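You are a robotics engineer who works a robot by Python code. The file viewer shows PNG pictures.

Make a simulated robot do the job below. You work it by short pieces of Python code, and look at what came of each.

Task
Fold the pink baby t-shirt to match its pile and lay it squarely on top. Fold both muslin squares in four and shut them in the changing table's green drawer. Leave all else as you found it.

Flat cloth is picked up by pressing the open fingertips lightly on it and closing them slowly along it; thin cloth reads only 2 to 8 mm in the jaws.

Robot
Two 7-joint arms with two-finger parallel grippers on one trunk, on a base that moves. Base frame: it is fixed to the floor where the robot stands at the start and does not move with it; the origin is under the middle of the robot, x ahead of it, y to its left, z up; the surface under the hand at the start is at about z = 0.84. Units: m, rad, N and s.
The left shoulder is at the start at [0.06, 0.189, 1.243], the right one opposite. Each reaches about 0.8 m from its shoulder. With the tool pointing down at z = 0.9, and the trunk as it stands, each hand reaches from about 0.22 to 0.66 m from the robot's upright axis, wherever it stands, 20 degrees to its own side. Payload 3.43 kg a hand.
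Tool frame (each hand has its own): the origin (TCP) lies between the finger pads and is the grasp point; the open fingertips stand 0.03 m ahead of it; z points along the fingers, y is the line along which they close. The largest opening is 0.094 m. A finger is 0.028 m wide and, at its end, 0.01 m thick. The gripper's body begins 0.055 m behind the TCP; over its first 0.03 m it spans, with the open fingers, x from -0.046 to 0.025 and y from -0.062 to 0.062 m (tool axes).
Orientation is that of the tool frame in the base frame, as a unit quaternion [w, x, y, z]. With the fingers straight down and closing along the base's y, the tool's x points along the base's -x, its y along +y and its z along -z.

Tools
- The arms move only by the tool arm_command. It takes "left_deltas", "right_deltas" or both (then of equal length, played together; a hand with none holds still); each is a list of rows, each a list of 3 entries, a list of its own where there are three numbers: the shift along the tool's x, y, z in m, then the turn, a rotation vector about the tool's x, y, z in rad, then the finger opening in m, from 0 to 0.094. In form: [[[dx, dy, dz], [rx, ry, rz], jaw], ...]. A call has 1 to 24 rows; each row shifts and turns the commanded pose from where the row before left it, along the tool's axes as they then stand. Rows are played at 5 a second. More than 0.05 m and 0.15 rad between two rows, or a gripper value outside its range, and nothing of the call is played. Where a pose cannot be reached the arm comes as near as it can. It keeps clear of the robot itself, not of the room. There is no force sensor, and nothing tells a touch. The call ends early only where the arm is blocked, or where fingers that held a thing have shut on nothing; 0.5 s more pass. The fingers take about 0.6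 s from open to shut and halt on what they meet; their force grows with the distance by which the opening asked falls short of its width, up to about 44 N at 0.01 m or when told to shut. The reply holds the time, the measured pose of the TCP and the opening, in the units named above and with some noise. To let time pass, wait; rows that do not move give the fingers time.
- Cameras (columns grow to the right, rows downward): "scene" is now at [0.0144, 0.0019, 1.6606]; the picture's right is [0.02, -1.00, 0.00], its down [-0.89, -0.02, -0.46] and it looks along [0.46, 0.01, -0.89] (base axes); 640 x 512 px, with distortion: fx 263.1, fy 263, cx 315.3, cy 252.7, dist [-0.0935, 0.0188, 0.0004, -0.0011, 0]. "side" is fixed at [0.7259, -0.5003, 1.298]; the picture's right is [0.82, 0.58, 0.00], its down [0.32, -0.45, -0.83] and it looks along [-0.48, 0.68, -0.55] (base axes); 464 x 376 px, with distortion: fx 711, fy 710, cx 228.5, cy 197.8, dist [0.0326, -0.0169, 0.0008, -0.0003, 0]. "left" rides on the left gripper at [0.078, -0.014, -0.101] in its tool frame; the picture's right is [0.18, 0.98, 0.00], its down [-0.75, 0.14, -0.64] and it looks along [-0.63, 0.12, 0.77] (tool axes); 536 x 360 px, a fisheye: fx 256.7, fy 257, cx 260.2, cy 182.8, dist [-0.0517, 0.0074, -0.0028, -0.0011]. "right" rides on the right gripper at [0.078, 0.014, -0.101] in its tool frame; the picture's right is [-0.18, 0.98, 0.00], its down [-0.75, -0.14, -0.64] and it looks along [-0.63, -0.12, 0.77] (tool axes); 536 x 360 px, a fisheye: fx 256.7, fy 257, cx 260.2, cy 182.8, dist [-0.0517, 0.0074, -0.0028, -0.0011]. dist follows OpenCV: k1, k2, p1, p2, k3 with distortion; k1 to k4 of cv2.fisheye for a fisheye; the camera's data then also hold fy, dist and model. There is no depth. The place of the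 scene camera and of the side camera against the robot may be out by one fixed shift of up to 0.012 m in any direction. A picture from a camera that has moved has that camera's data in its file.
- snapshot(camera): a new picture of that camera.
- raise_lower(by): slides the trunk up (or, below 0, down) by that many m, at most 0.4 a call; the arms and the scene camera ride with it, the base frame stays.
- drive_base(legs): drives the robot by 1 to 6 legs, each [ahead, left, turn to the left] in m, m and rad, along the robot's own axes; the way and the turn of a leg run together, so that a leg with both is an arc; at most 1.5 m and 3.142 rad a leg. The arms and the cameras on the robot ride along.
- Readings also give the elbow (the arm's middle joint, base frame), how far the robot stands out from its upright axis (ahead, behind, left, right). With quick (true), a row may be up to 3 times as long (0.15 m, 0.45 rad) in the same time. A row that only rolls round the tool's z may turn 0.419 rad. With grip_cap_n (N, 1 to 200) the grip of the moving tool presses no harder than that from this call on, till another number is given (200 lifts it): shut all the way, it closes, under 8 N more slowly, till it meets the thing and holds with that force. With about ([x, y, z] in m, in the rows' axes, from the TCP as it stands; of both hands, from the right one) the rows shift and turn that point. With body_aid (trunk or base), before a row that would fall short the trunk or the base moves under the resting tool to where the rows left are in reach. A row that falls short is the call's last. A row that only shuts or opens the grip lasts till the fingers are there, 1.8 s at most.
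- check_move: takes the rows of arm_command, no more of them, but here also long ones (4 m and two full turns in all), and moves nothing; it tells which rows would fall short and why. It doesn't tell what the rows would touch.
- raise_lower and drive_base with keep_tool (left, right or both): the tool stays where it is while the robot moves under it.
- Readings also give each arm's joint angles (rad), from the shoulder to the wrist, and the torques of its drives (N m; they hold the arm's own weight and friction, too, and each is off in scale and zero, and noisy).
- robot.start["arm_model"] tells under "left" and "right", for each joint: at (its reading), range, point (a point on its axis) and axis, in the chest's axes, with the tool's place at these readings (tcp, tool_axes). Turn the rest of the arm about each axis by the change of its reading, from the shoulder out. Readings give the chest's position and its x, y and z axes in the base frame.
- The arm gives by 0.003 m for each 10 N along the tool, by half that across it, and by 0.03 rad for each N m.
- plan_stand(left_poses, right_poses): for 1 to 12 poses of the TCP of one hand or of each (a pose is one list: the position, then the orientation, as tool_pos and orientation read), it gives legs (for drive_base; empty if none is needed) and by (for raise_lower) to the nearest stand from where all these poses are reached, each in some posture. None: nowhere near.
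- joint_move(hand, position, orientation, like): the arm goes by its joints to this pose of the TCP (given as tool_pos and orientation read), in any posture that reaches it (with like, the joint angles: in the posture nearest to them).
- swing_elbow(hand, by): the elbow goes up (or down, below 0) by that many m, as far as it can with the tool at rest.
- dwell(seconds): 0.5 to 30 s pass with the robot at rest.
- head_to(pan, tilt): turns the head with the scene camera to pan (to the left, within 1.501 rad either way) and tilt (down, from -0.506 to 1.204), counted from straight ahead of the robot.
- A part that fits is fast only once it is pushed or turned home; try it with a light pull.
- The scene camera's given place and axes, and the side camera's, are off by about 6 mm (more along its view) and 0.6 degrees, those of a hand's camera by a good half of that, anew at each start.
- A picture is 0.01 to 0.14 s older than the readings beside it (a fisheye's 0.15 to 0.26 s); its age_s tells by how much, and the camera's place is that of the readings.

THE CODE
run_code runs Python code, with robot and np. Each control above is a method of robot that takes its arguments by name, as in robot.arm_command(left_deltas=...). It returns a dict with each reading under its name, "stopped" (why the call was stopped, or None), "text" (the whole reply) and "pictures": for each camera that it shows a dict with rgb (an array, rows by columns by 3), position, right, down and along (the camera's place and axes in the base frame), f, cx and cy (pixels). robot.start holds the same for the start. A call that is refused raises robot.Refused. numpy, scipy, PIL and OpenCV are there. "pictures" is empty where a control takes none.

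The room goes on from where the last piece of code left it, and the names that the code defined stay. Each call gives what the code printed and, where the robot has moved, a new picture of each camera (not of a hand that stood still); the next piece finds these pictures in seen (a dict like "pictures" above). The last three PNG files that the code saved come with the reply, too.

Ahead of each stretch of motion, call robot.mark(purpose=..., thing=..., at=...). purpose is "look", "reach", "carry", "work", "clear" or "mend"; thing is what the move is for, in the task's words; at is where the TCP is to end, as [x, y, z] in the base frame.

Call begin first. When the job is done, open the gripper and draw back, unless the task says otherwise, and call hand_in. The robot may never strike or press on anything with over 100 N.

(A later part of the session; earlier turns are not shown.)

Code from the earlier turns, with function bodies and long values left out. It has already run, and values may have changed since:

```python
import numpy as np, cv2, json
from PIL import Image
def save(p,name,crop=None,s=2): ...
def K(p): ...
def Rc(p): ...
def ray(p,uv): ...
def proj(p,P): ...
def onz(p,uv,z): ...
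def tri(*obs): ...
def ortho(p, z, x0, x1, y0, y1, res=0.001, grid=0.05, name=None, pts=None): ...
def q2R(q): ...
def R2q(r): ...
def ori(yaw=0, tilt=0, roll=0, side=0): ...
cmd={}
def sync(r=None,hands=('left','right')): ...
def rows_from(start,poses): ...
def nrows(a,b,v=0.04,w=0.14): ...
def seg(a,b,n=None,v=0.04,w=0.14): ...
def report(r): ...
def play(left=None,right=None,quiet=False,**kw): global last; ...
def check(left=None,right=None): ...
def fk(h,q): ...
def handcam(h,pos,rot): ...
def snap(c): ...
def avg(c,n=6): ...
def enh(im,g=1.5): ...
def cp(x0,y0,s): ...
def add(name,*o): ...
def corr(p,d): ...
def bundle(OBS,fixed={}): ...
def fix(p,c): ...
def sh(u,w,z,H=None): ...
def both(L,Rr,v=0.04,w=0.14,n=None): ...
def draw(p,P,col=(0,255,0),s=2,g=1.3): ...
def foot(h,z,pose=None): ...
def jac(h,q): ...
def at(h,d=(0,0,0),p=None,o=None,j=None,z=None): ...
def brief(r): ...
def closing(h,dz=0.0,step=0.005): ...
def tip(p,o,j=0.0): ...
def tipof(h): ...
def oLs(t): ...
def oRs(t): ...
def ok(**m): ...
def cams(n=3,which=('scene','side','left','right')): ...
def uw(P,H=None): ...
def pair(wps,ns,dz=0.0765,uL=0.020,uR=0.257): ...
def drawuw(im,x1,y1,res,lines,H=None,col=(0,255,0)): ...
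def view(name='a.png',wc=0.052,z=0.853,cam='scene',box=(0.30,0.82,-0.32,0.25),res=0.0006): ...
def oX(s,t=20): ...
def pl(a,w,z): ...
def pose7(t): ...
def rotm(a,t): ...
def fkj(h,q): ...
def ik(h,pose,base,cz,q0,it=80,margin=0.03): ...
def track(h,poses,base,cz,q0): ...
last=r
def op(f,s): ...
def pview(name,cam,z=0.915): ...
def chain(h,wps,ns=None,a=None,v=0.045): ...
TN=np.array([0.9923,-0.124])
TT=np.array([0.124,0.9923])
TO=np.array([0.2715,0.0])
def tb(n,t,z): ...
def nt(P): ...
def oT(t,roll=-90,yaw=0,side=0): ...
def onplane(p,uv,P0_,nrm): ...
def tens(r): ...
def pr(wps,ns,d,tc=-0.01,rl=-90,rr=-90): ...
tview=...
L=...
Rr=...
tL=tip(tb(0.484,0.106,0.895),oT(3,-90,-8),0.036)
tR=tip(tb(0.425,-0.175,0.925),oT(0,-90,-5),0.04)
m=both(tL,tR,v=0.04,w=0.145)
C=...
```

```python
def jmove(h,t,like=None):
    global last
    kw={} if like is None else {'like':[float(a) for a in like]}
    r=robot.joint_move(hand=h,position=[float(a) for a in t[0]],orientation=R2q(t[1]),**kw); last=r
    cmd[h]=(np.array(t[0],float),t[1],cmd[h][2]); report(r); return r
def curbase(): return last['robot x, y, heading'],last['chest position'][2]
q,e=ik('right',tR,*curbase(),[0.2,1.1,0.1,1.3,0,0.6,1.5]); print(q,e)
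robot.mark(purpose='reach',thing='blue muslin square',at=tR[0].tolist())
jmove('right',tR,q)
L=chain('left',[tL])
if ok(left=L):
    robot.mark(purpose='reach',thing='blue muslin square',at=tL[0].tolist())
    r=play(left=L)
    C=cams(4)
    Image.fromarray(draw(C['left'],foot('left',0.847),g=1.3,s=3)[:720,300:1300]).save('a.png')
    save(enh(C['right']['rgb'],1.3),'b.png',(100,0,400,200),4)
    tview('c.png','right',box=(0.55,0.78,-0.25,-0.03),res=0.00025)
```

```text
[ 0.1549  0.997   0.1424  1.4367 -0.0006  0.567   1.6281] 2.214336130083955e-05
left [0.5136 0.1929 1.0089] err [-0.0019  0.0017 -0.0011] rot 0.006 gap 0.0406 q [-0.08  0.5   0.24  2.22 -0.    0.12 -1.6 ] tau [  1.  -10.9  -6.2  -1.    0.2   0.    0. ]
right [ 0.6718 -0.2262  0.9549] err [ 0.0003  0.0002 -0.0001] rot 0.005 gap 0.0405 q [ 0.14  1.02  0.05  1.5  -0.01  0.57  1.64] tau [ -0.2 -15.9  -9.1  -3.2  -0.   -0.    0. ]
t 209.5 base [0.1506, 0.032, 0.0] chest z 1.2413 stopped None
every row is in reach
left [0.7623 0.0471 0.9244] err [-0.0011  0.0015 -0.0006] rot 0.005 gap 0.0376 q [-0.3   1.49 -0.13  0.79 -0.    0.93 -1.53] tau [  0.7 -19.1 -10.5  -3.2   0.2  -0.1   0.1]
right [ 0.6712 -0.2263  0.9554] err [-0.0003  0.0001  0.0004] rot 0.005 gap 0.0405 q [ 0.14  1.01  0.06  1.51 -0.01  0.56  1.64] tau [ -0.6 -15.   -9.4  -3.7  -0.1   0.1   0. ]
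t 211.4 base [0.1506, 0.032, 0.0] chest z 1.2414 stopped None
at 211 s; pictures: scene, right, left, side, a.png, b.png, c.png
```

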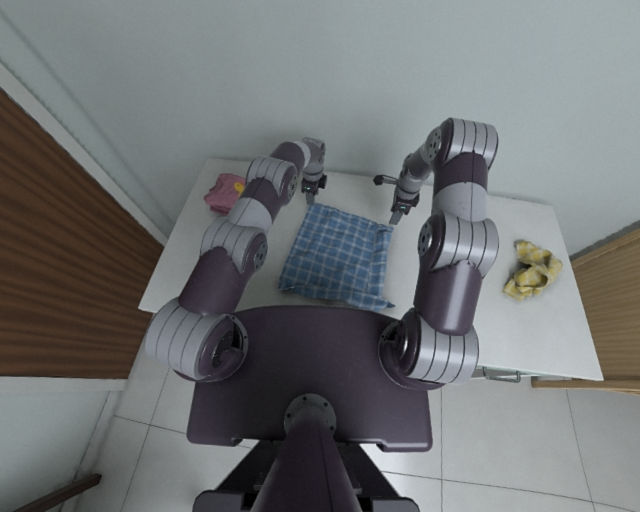

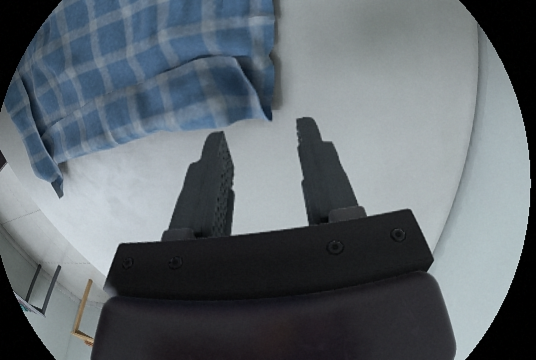

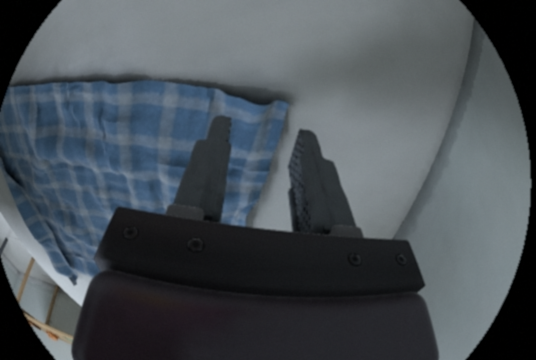

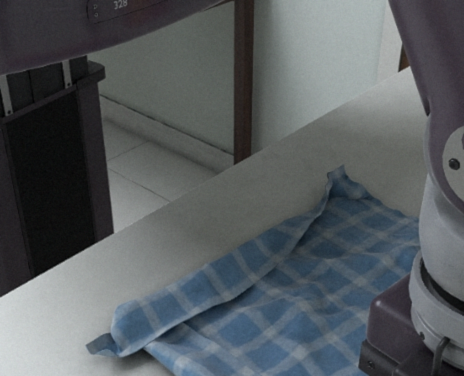

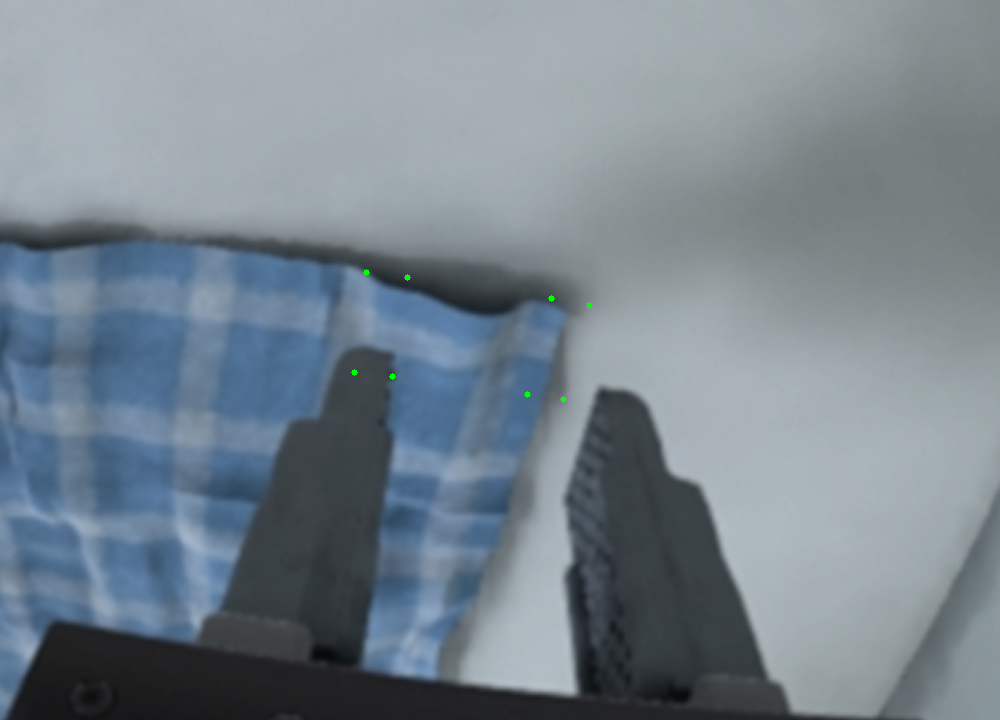

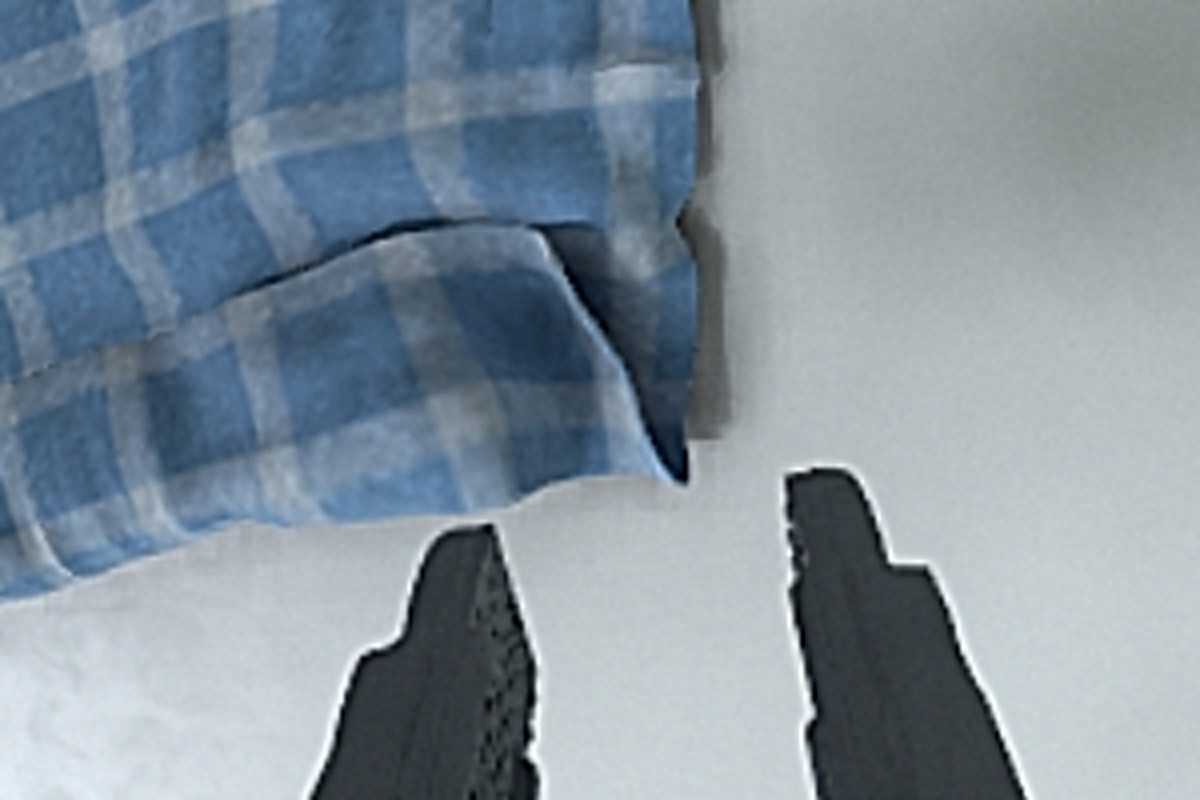

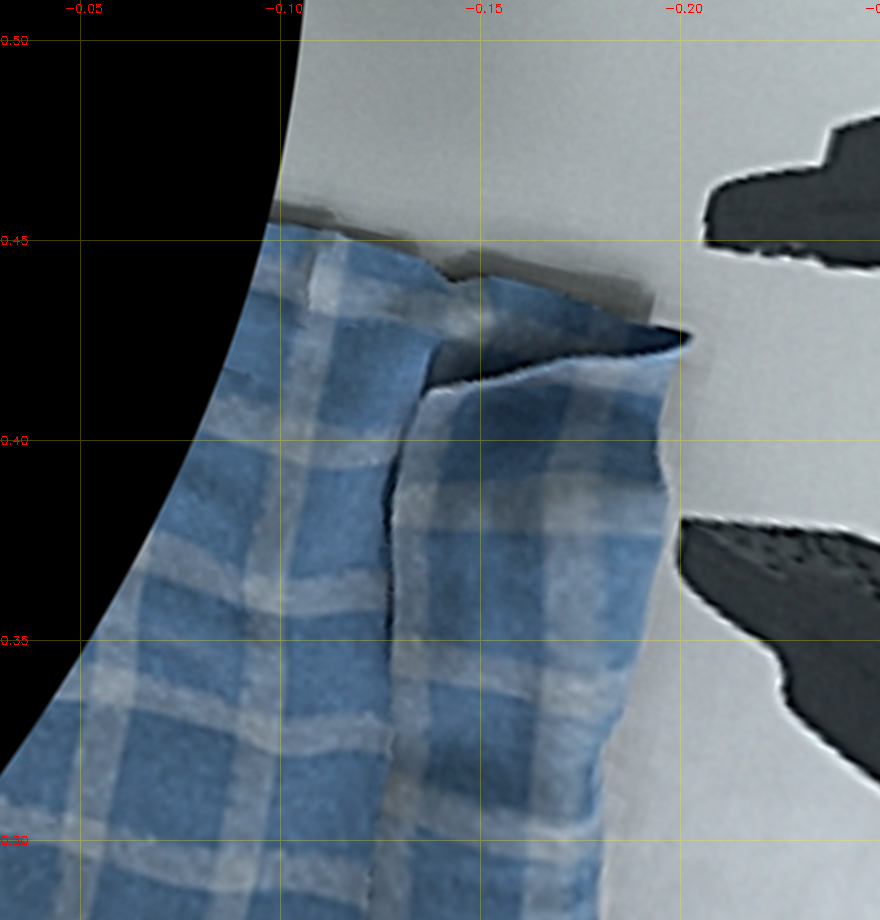

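```python
L=chain('left',[tip(tb(0.486,0.106,0.865),oT(1,-90,-8),0.032),tip(tb(0.486,0.106,0.8425),oT(0.5,-90,-8),0.032)],[3,3])
Rr=chain('right',[tip(tb(0.408,-0.147,0.88),oT(0,-90,10),0.03),tip(tb(0.408,-0.147,0.851),oT(0,-90,10),0.03)],[3,3])
m=dict(left=L,right=Rr)
if ok(**m):
    robot.mark(purpose='reach',thing='blue muslin square',at=Rr[-1][0].tolist())
    r=play(**m,quiet=True); brief(r)
    C=cams(3,('left','right'))
    save(enh(C['left']['rgb'],1.3),'a.png',(150,40,390,200),4)
    save(enh(C['right']['rgb'],1.5),'b.png',(150,40,390,200),4)
```

```text
left hand would fall short: row 2, 3, 5 (row 2: joint 6 at its end (1 is at the shoulder); short by 0.011 m and 0.017 rad; no clear posture reaches the last pose from here; it does with the base 0.1 m ahead and 0.0 to the left; it does with the tool turned by [0.262, -0.454, 0.0] rad about the base axes; with body_aid the robot looks for a place from which the rows are in reach)
at 211 s; pictures: scene, side
```

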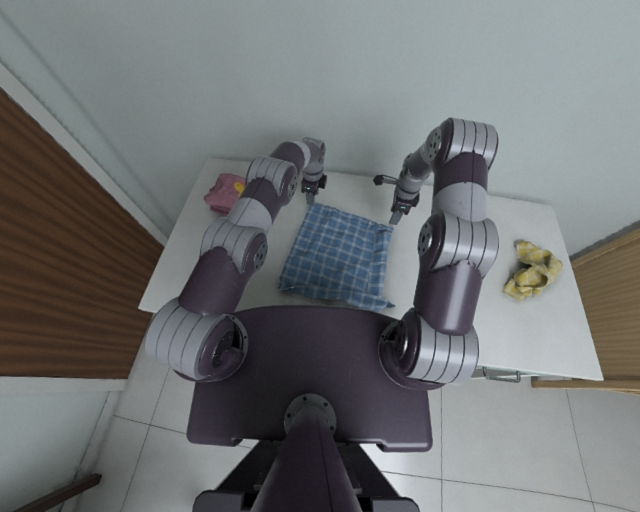

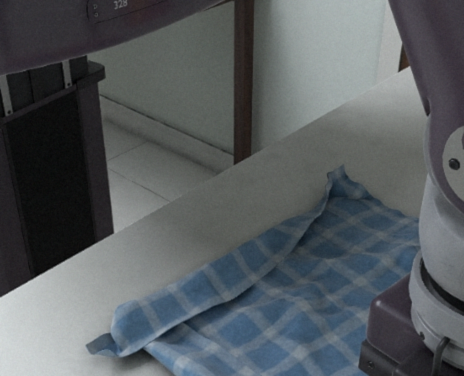

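```python
L=chain('left',[tip(tb(0.486,0.106,0.865),oT(3,-90,-8),0.032),tip(tb(0.486,0.106,0.843),oT(2.5,-90,-8),0.032)],[3,3])
m=dict(left=L,right=Rr)
if ok(**m):
    robot.mark(purpose='reach',thing='blue muslin square',at=Rr[-1][0].tolist())
    r=play(**m,quiet=True); brief(r)
    C=cams(3,('left','right'))
    save(enh(C['left']['rgb'],1.3),'a.png',(150,40,390,200),4)
    save(enh(C['right']['rgb'],1.5),'b.png',(150,40,390,200),4)
```

```text
left hand would fall short: row 4, 6 (row 4: joint 6 at its end (1 is at the shoulder); short by 0.006 m and 0.0 rad; no clear posture reaches the last pose from here; it does with the base 0.1 m ahead and 0.0 to the left; it does with the tool turned by [-0.07, -0.244, 0.0] rad about the base axes; with body_aid the robot looks for a place from which the rows are in reach)
at 211 s; pictures: scene, side
```

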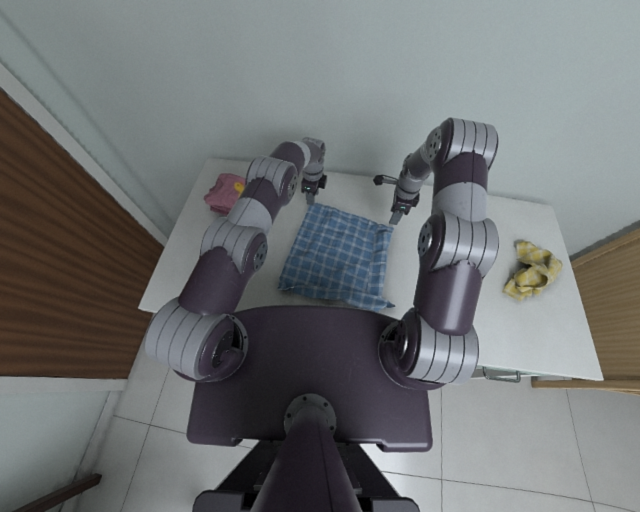

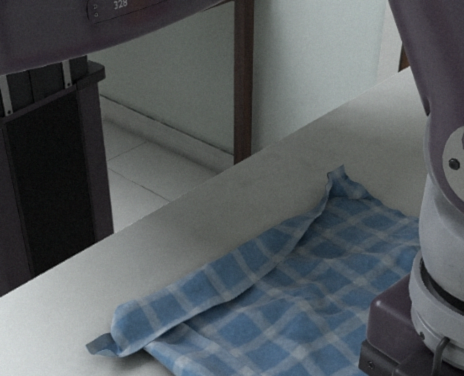

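```python
L=chain('left',[tip(tb(0.485,0.106,0.865),oT(4.5,-90,-8),0.032),tip(tb(0.485,0.106,0.8435),oT(4.5,-90,-8),0.032)],[3,3])
m=dict(left=L,right=Rr)
if ok(**m):
    robot.mark(purpose='reach',thing='blue muslin square',at=Rr[-1][0].tolist())
    r=play(**m,quiet=True); brief(r)
    C=cams(3,('left','right'))
    save(enh(C['left']['rgb'],1.3),'a.png',(150,40,390,200),4)
    save(enh(C['right']['rgb'],1.5),'b.png',(150,40,390,200),4)
```

```text
every row is in reach
l z 0.8746 dz +0.0012 tau [-16.1  -9.   -3. ] | r z 0.8813 dz +0.0003 tau [-15.5  -9.   -2.8]
at 213 s; pictures: scene, right, left, side, a.png, b.png
```

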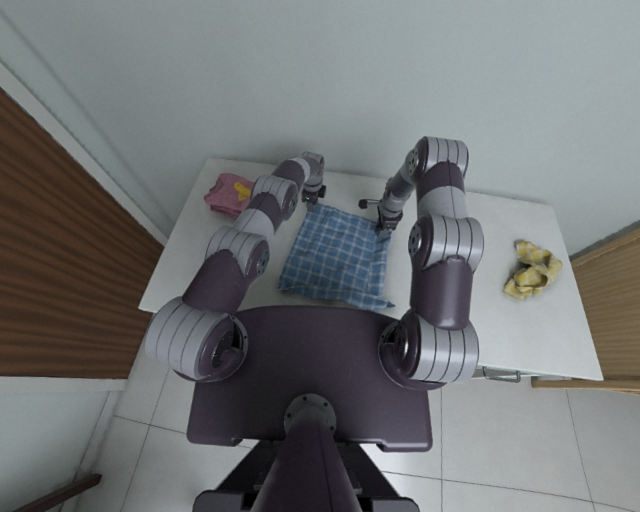

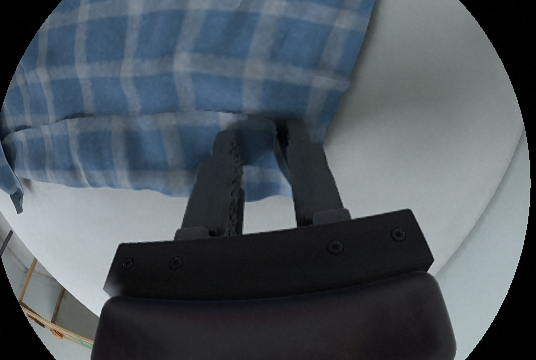

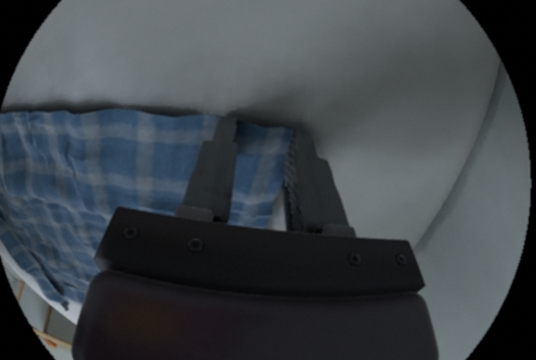

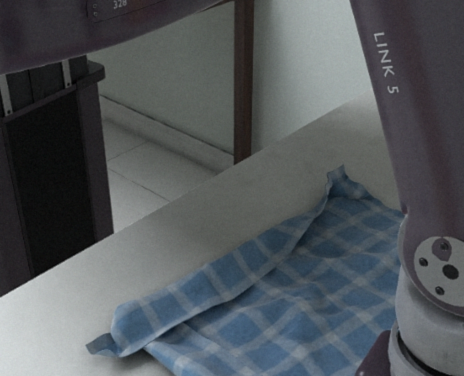

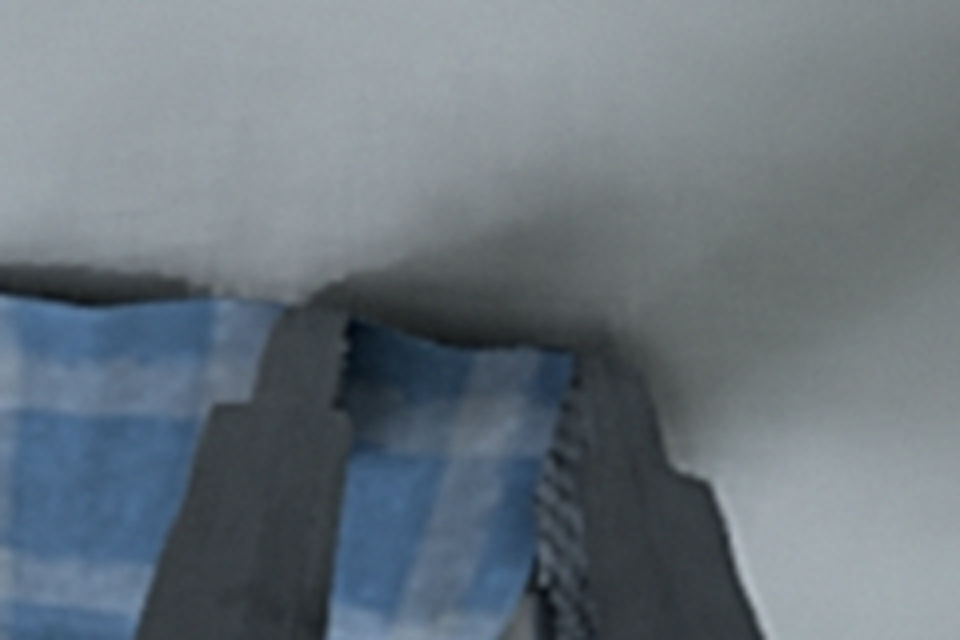

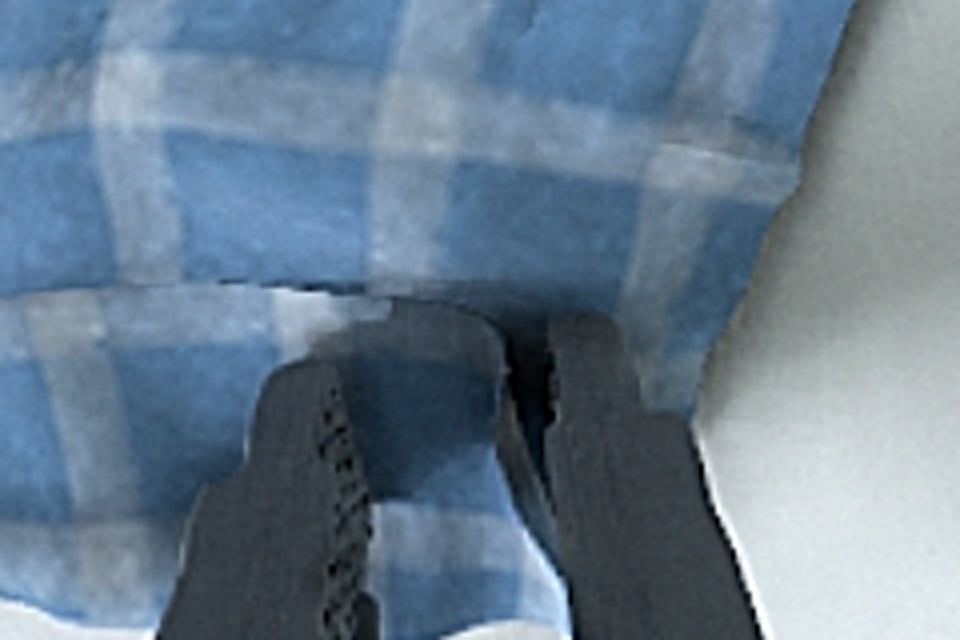

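```python
robot.mark(purpose='work',thing='blue muslin square',at=cmd['right'][0].tolist())
r=play(left=closing('left',-0.0005),right=closing('right',0))
L=chain('left',[tip(tb(0.478,0.106,0.875),oT(6,-90,-8)),tip(tb(0.468,0.106,0.90),oT(8,-90,-9))],[3,3])
Rr=chain('right',[tip(tb(0.405,-0.17,0.89),oT(3,-90,2)),tip(tb(0.40,-0.215,0.905),oT(8,-90,-9))],[3,3])
m=dict(left=L,right=Rr)
if ok(**m):
    robot.mark(purpose='work',thing='blue muslin square',at=Rr[-1][0].tolist())
    r=play(**m)
    C=cams(3); tview('a.png',box=(0.33,0.86,-0.3,0.22),res=0.0005)
```

```text
left [0.7637 0.0468 0.8738] err [0.0001 0.0011 0.0009] rot 0.003 gap 0.0019 q [-0.3   1.66 -0.13  0.64 -0.    0.9  -1.53] tau [  0.8 -16.5  -8.4  -2.2   0.2  -0.2   0. ]
right [ 0.6578 -0.1966  0.8815] err [-0.0003 -0.0001  0.0005] rot 0.003 gap 0.0016 q [0.08 1.15 0.12 1.45 0.   0.42 1.44] tau [ -0.7 -15.5  -8.9  -2.8  -0.1   0.    0. ]
t 221.4 base [0.1506, 0.032, 0.0] chest z 1.2414 stopped None
every row is in reach
left [0.7435 0.0493 0.9291] err [-0.0015  0.001  -0.0006] rot 0.004 gap 0.0018 q [-0.31  1.28  0.    1.08 -0.01  0.65 -1.53] tau [  1.6 -18.  -10.1  -3.3   0.   -0.    0. ]
right [ 0.6381 -0.2615  0.9343] err [ 0.0004  0.0003 -0.0004] rot 0.005 gap 0.0016 q [ 0.23  0.92  0.18  1.68 -0.03  0.23  1.65] tau [ -0.8 -13.9  -8.9  -3.   -0.1  -0.1   0.1]
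t 223.1 base [0.1506, 0.032, 0.0] chest z 1.2414 stopped None
at 223 s; pictures: scene, right, left, side, a.png
```

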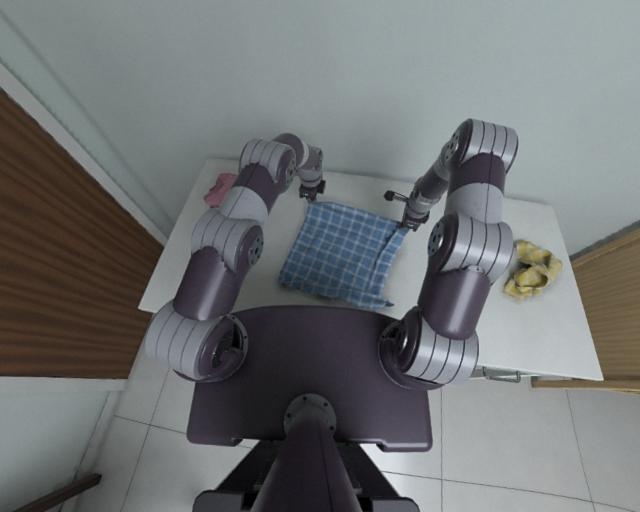

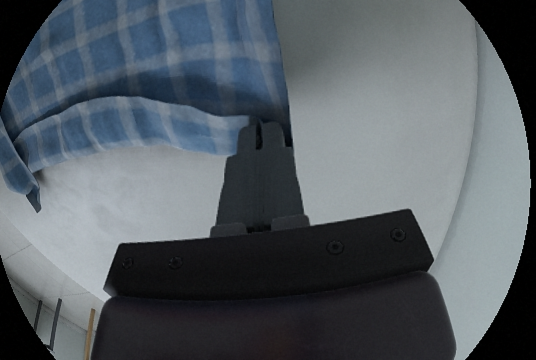

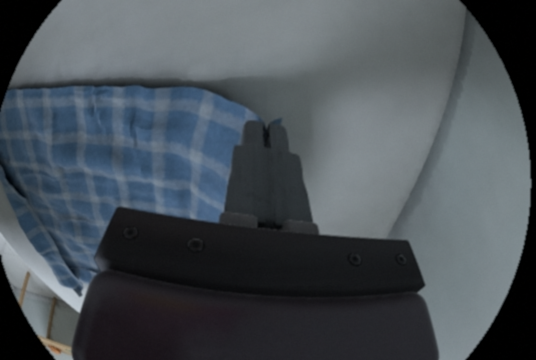

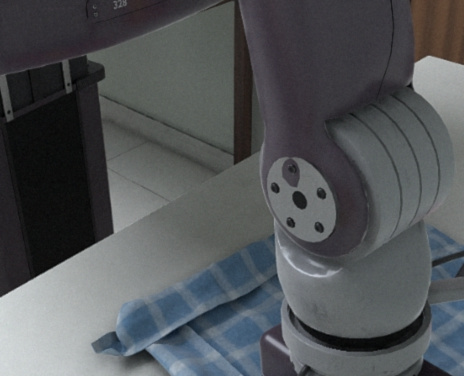

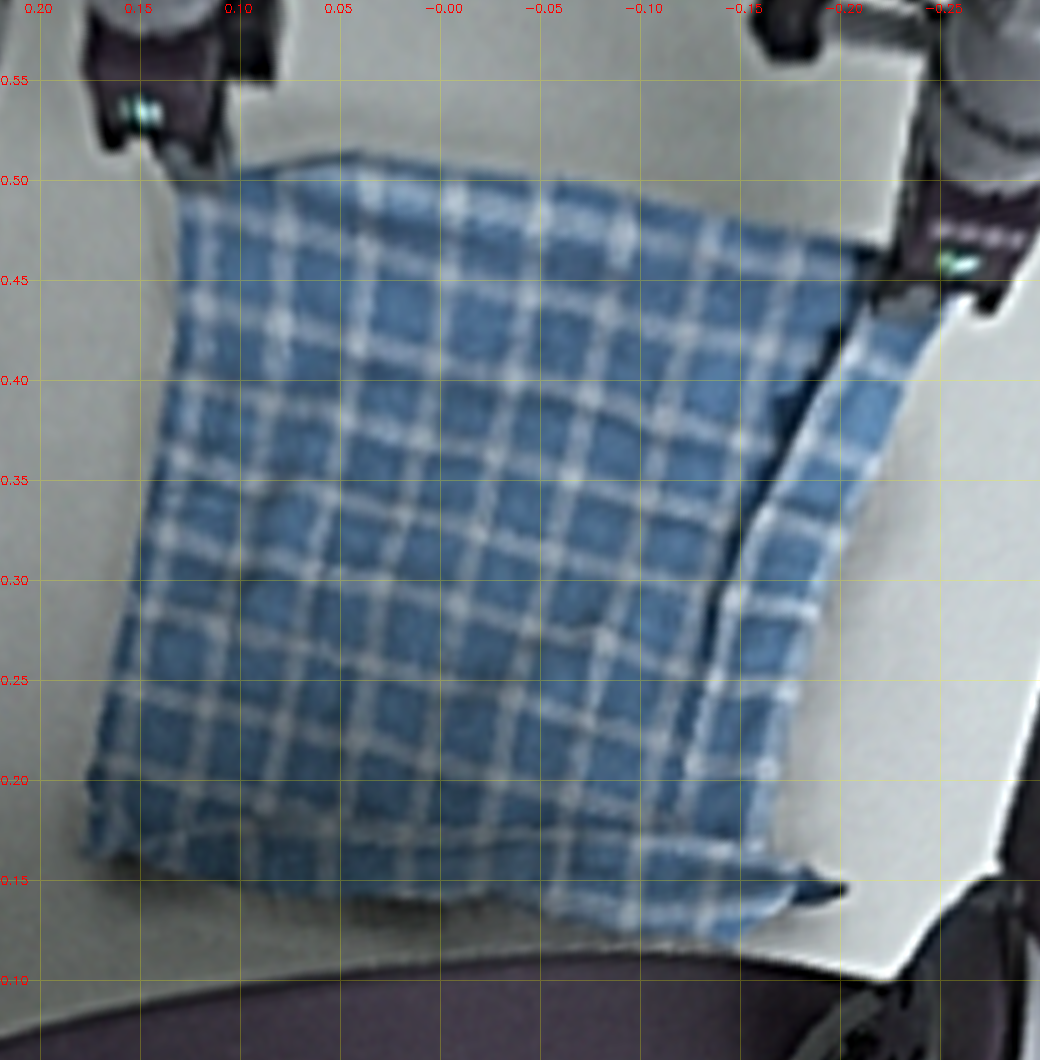

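```python
MC=np.array([0.61,-0.02]); MY=13.0
def ms(a,b,z):
    e1=np.array([np.cos(np.radians(MY)),np.sin(np.radians(MY))]); e2=np.array([-e1[1],e1[0]]); return np.r_[MC+a*e1+b*e2,z]
def ab(P):
    P=np.array(P).reshape(-1,3); e1=np.array([np.cos(np.radians(MY)),np.sin(np.radians(MY))]); e2=np.array([-e1[1],e1[0]]); return np.c_[(P[:,:2]-MC)@e1,(P[:,:2]-MC)@e2,P[:,2]]
def oM(t,roll,side=0): return ori(MY,t,roll,side)
pl0,pr0=tipof('left'),tipof('right'); mid0=(pl0+pr0)/2; y0=np.degrees(np.arctan2(*(pl0-pr0)[[1,0]]))-90; d0=np.linalg.norm(pl0-pr0); print(mid0,y0,d0)
L=[];Rr=[];N=22; mid1=ms(-0.10,0,1.255)
for k in range(1,N+1):
    s=k/N; mid=mid0+(mid1-mid0)*s; mid[2]=mid0[2]+(mid1[2]-mid0[2])*min(1,s*1.1); yw=y0+(MY-y0)*s; e2=np.array([-np.sin(np.radians(yw)),np.cos(np.radians(yw)),0]); d=d0+0.004*s
    yo=-16+(MY+16)*s; t=8+20*s
    L.append(tip(mid+e2*d/2,ori(yo,t,-90))); Rr.append(tip(mid-e2*d/2,ori(yo,t,-90+150*s)))
m=dict(left=L,right=Rr)
print(max((a[1].inv()*b[1]).magnitude() for a,b in zip(Rr[:-1],Rr[1:])))
if ok(**m):
    robot.mark(purpose='work',thing='blue muslin square',at=Rr[-1][0].tolist())
    r=play(**m)
    C=cams(3); save(enh(C['scene']['rgb'],1.2),'a.png',(220,130,480,330),4)
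```

```text
[ 0.6954 -0.1079  0.9025] -19.083488116765835 0.3281673345990579
0.14263352474308494
every row is in reach
left [0.459  0.1176 1.2804] err [-0.0025  0.0014 -0.0011] rot 0.004 gap 0.0019 q [-0.67 -0.31  0.04  2.33 -0.52  0.82 -0.37] tau [ 1.3 -3.9 -5.2 -4.  -0.2 -0.1  0.1]
right [ 0.536  -0.2073  1.2811] err [-0.0002  0.0002 -0.0004] rot 0.004 gap 0.0016 q [ 0.29 -0.19  0.1   2.16  0.38  0.68 -1.81] tau [-0.3 -4.2 -6.5 -5.6  0.1 -0.3 -0.1]
t 228.8 base [0.1506, 0.032, 0.0] chest z 1.2454 stopped None
at 230 s; pictures: scene, right, left, side, a.png
```

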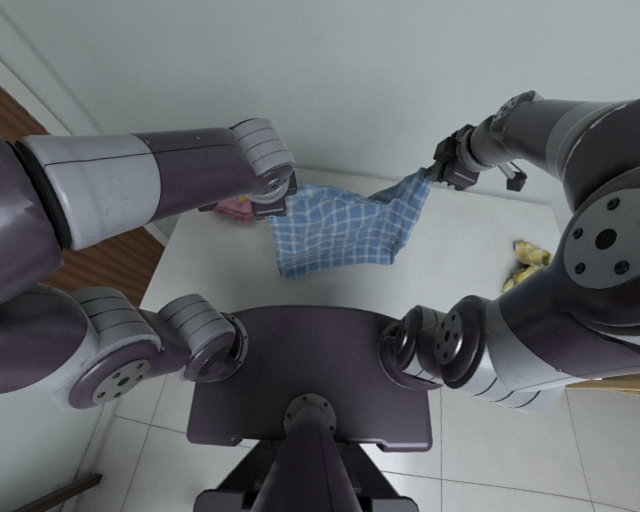

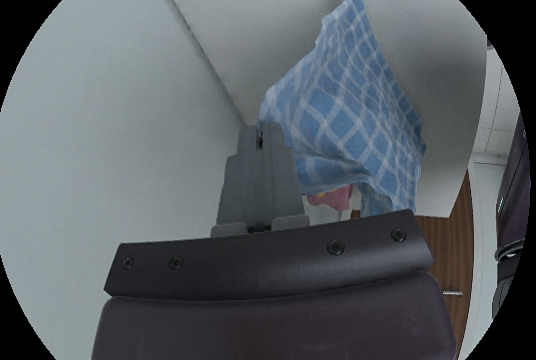

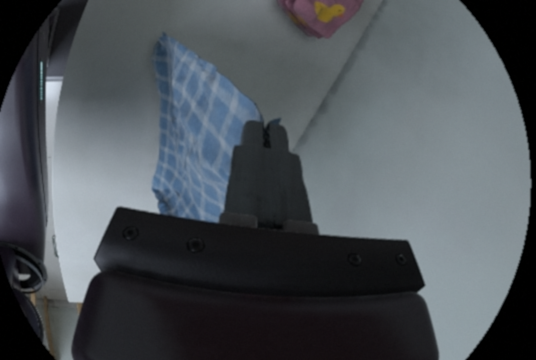

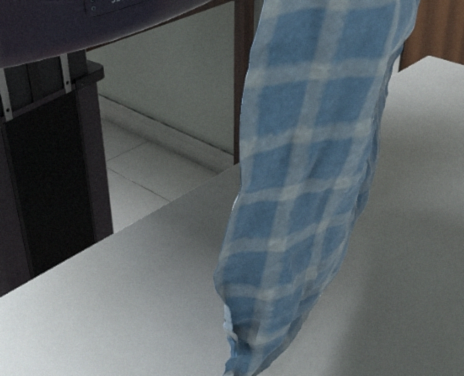

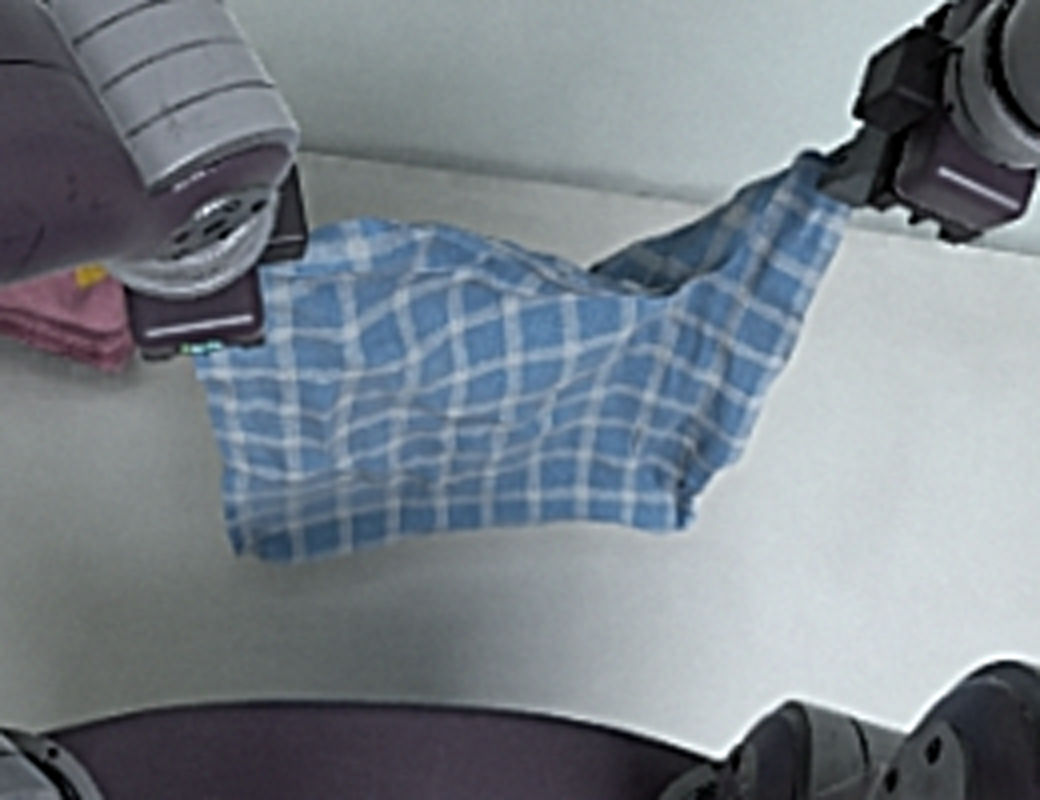

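```python
def mp(wps,ns,d=None):
    L=chain('left',[tip(ms(w[0],(d or w[3])/2,w[1]),oM(w[2],-90)) for w in wps],ns)
    Rr=chain('right',[tip(ms(w[0],-(d or w[3])/2,w[1]),oM(w[2],90)) for w in wps],ns)
    return dict(left=L,right=Rr)
m=mp([(-0.10,1.28,30)],[4],0.358)
if ok(**m):
    robot.mark(purpose='work',thing='blue muslin square',at=m['right'][-1][0].tolist())
    r=play(**m)
    C=cams(3); save(enh(C['scene']['rgb'],1.2),'a.png',(220,130,480,330),4)
```

```text
every row is in reach
left [0.455  0.1292 1.3053] err [-0.0027  0.0007 -0.0007] rot 0.002 gap 0.0019 q [-0.65 -0.34 -0.04  2.35 -0.52  0.89 -0.41] tau [ 0.5 -2.5 -4.  -3.8 -0.3 -0.2  0.1]
right [ 0.5372 -0.2199  1.306 ] err [-0.001   0.0004  0.    ] rot 0.004 gap 0.0016 q [ 0.35 -0.22  0.1   2.1   0.41  0.74 -2.39] tau [-0.9 -3.8 -6.7 -5.8  0.1 -0.4  0. ]
t 231.3 base [0.1506, 0.032, 0.0] chest z 1.2454 stopped None
at 232 s; pictures: scene, right, left, side, a.png
```

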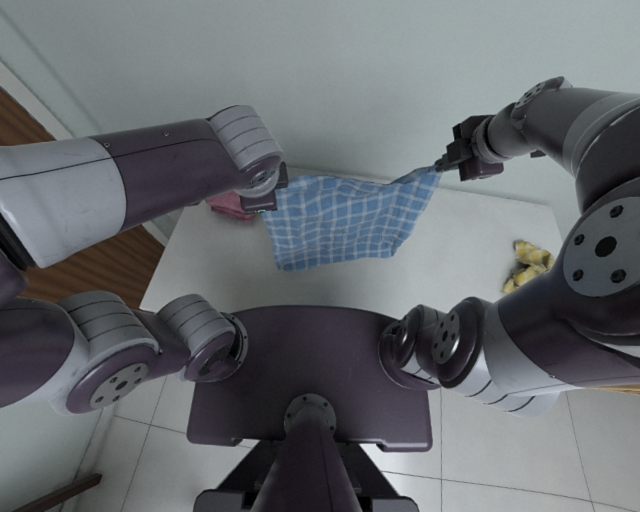

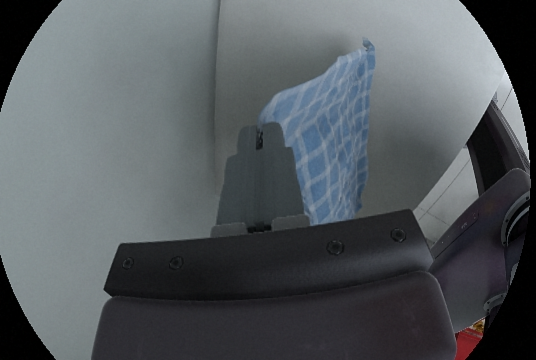

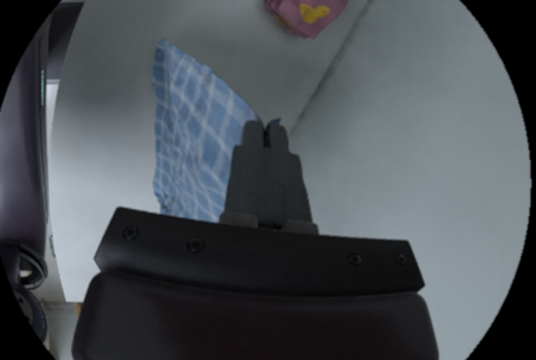

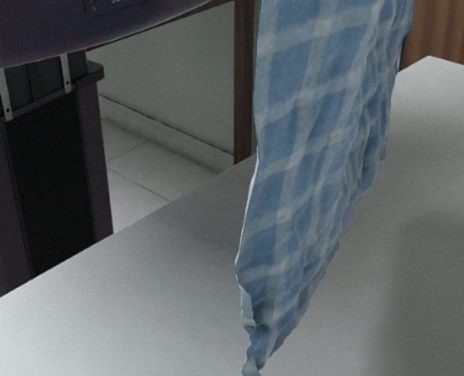

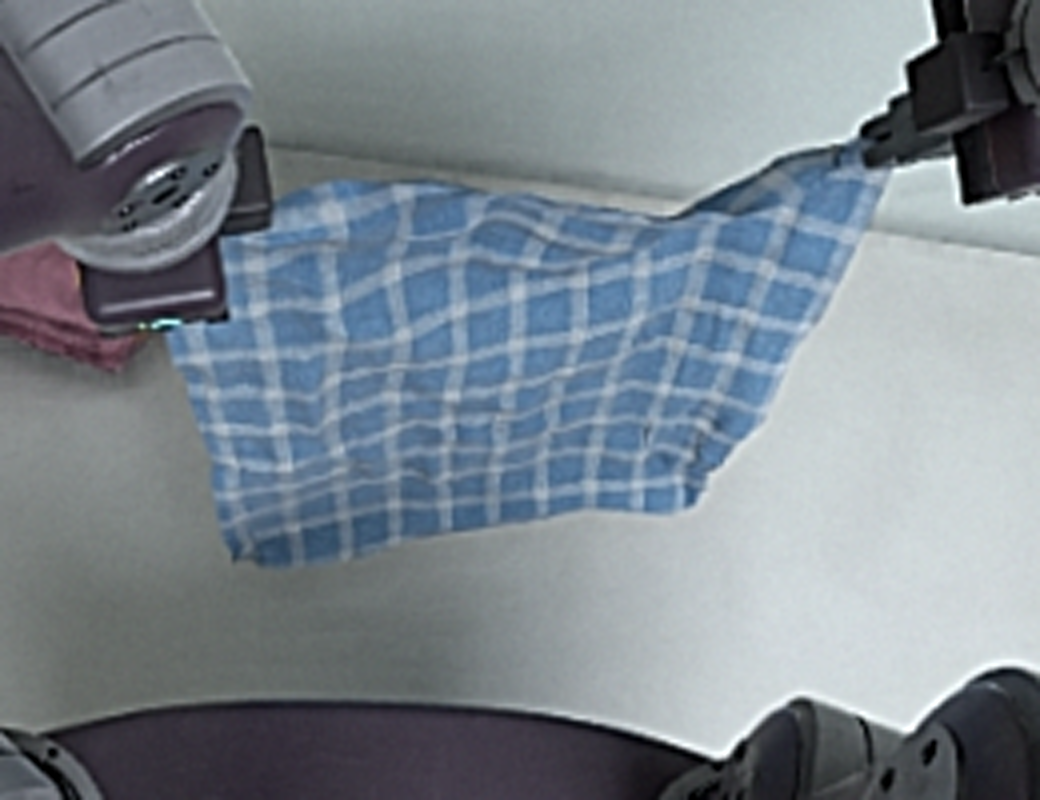

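```python
for o in [((C['scene'],(279,270)),(C['left'],(163,39))),((C['scene'],(394,256)),(C['right'],(366,38)))]:
    P,e=tri(*o); print(ab(P),e)
save(enh(C['right']['rgb'],1.2),'b.png',(320,20,400,110),9)
m=mp([(-0.10,1.275,30)],[2],0.371)
r=play(**m)
C=cams(3); save(enh(C['scene']['rgb'],1.2),'a.png',(220,130,480,330),4)
```

```text
[[-0.0952  0.1877  0.9102]] [0.0058, 0.0058]
[[-0.1122 -0.1787  0.9008]] [0.0051, 0.0051]
left [0.4533 0.1358 1.3   ] err [-0.0029  0.0009 -0.001 ] rot 0.002 gap 0.0019 q [-0.63 -0.34 -0.06  2.39 -0.52  0.86 -0.43] tau [ 0.6 -2.5 -4.4 -4.  -0.3 -0.1  0.1]
right [ 0.5391 -0.2266  1.3007] err [-0.0006  0.     -0.0003] rot 0.005 gap 0.0016 q [ 0.37 -0.2   0.11  2.1   0.43  0.74 -2.43] tau [-1.  -5.1 -6.7 -5.4  0.  -0.5  0. ]
t 232.4 base [0.1506, 0.032, 0.0] chest z 1.2454 stopped None
at 233 s; pictures: scene, right, left, side, b.png, a.png
```

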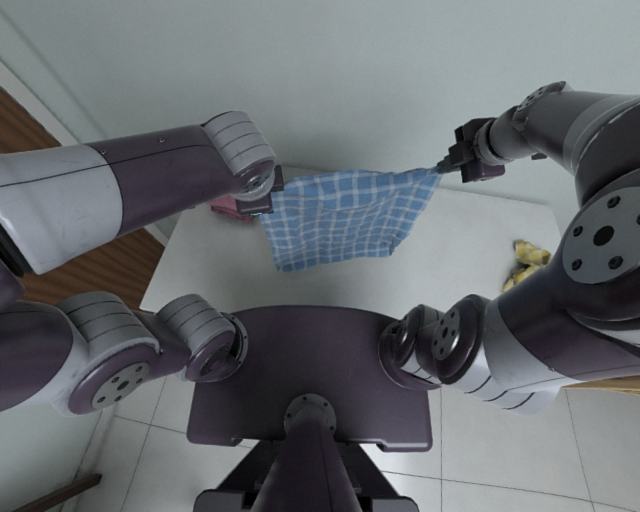

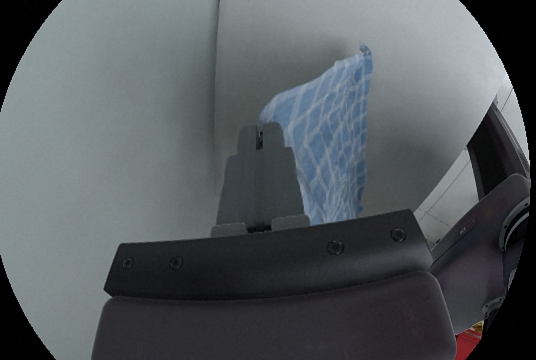

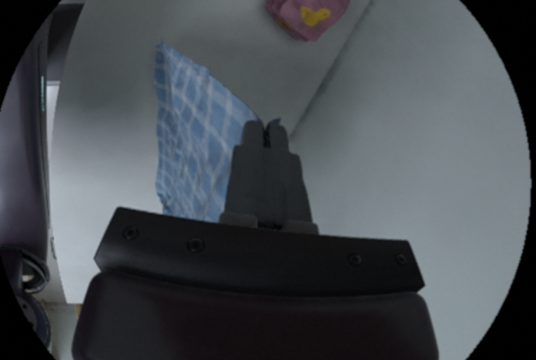

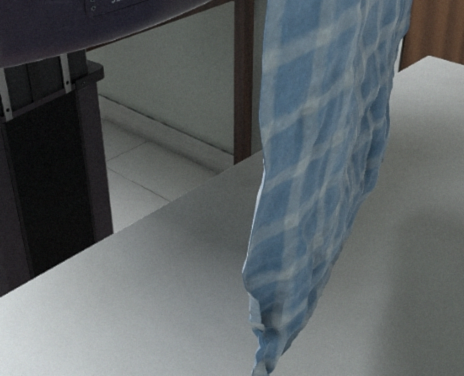

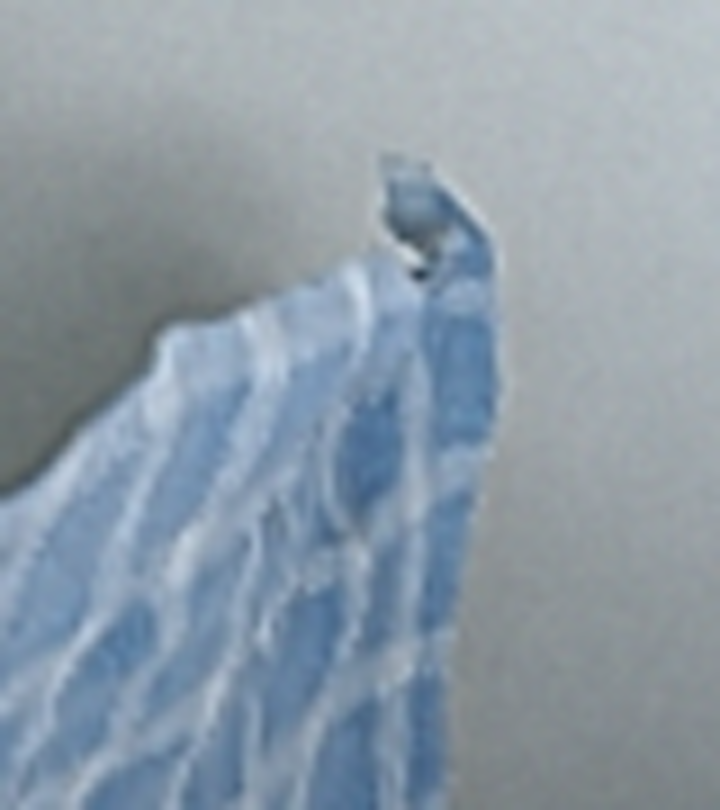

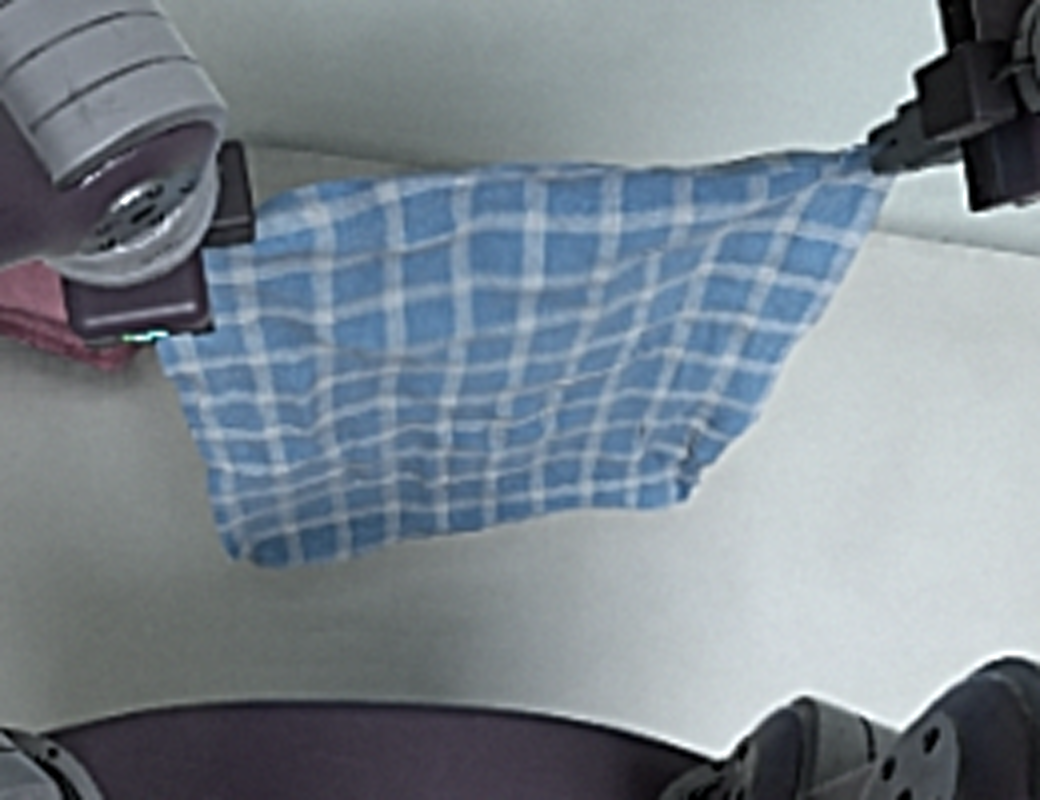

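```python
m=mp([(-0.11,1.235,29),(-0.085,1.205,29),(0.0,1.125,29),(0.10,1.03,30),(0.125,1.005,30)],[2,2,4,5,2],0.369)
m2=dict(left=[tip(ms(0.02,0.185,0.96),oM(30,-90)),tip(ms(-0.09,0.185,0.86),oM(28,-90))],right=[tip(ms(0.02,-0.185,0.96),oM(30,90)),tip(ms(-0.09,-0.185,0.86),oM(28,90))])
if ok(left=m['left']+m2['left'],right=m['right']+m2['right']):
    robot.mark(purpose='work',thing='blue muslin square',at=m['right'][-1][0].tolist())
    r=play(**m)
def mview(name,cam='scene',z=0.848,box=(-0.2,0.25,-0.28,0.28),res=0.0005,g=1.2):
    p=dict(C[cam]); p['rgb']=enh(p['rgb'],g); n0,n1,t0,t1=box
    ns=np.arange(n1,n0,-res); ts=np.arange(t1,t0,-res); N,T=np.meshgrid(ns,ts,indexing='ij')
    e1=ms(1,0,0)[:2]-MC; e2=ms(0,1,0)[:2]-MC
    XY=MC+N.reshape(-1,1)*e1+T.reshape(-1,1)*e2
    uv=proj(p,np.c_[XY,np.full(len(XY),z)]).astype(np.float32)
    im=cv2.remap(p['rgb'],uv[:,0].reshape(N.shape),uv[:,1].reshape(N.shape),cv2.INTER_CUBIC); ov=im.copy()
    G=[('n',v,int(round((n1-v)/res))) for v in np.arange(np.ceil(n0/.05)*.05,n1,.05)]+[('t',v,int(round((t1-v)/res))) for v in np.arange(np.ceil(t0/.05)*.05,t1,.05)]
    for k,v,i in G: cv2.line(ov,(0,i) if k=='n' else (i,0),(im.shape[1],i) if k=='n' else (i,im.shape[0]),(255,255,0),1)
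    im=cv2.addWeighted(ov,0.25,im,0.75,0)
    for k,v,i in G: cv2.putText(im,'%.2f'%v,(0,i+4) if k=='n' else (i-16,12),0,0.4,(255,0,0),1)
    Image.fromarray(im).save(name)
C=cams(3); mview('a.png')
```

```text
right hand would fall short: row 17 (row 17: joint 3, 7 at its end (1 is at the shoulder); short by 0.118 m and 0.017 rad; another posture of the arm reaches the last pose; with body_aid the robot looks for a place from which the rows are in reach)
at 234 s; pictures: scene, side, a.png
```

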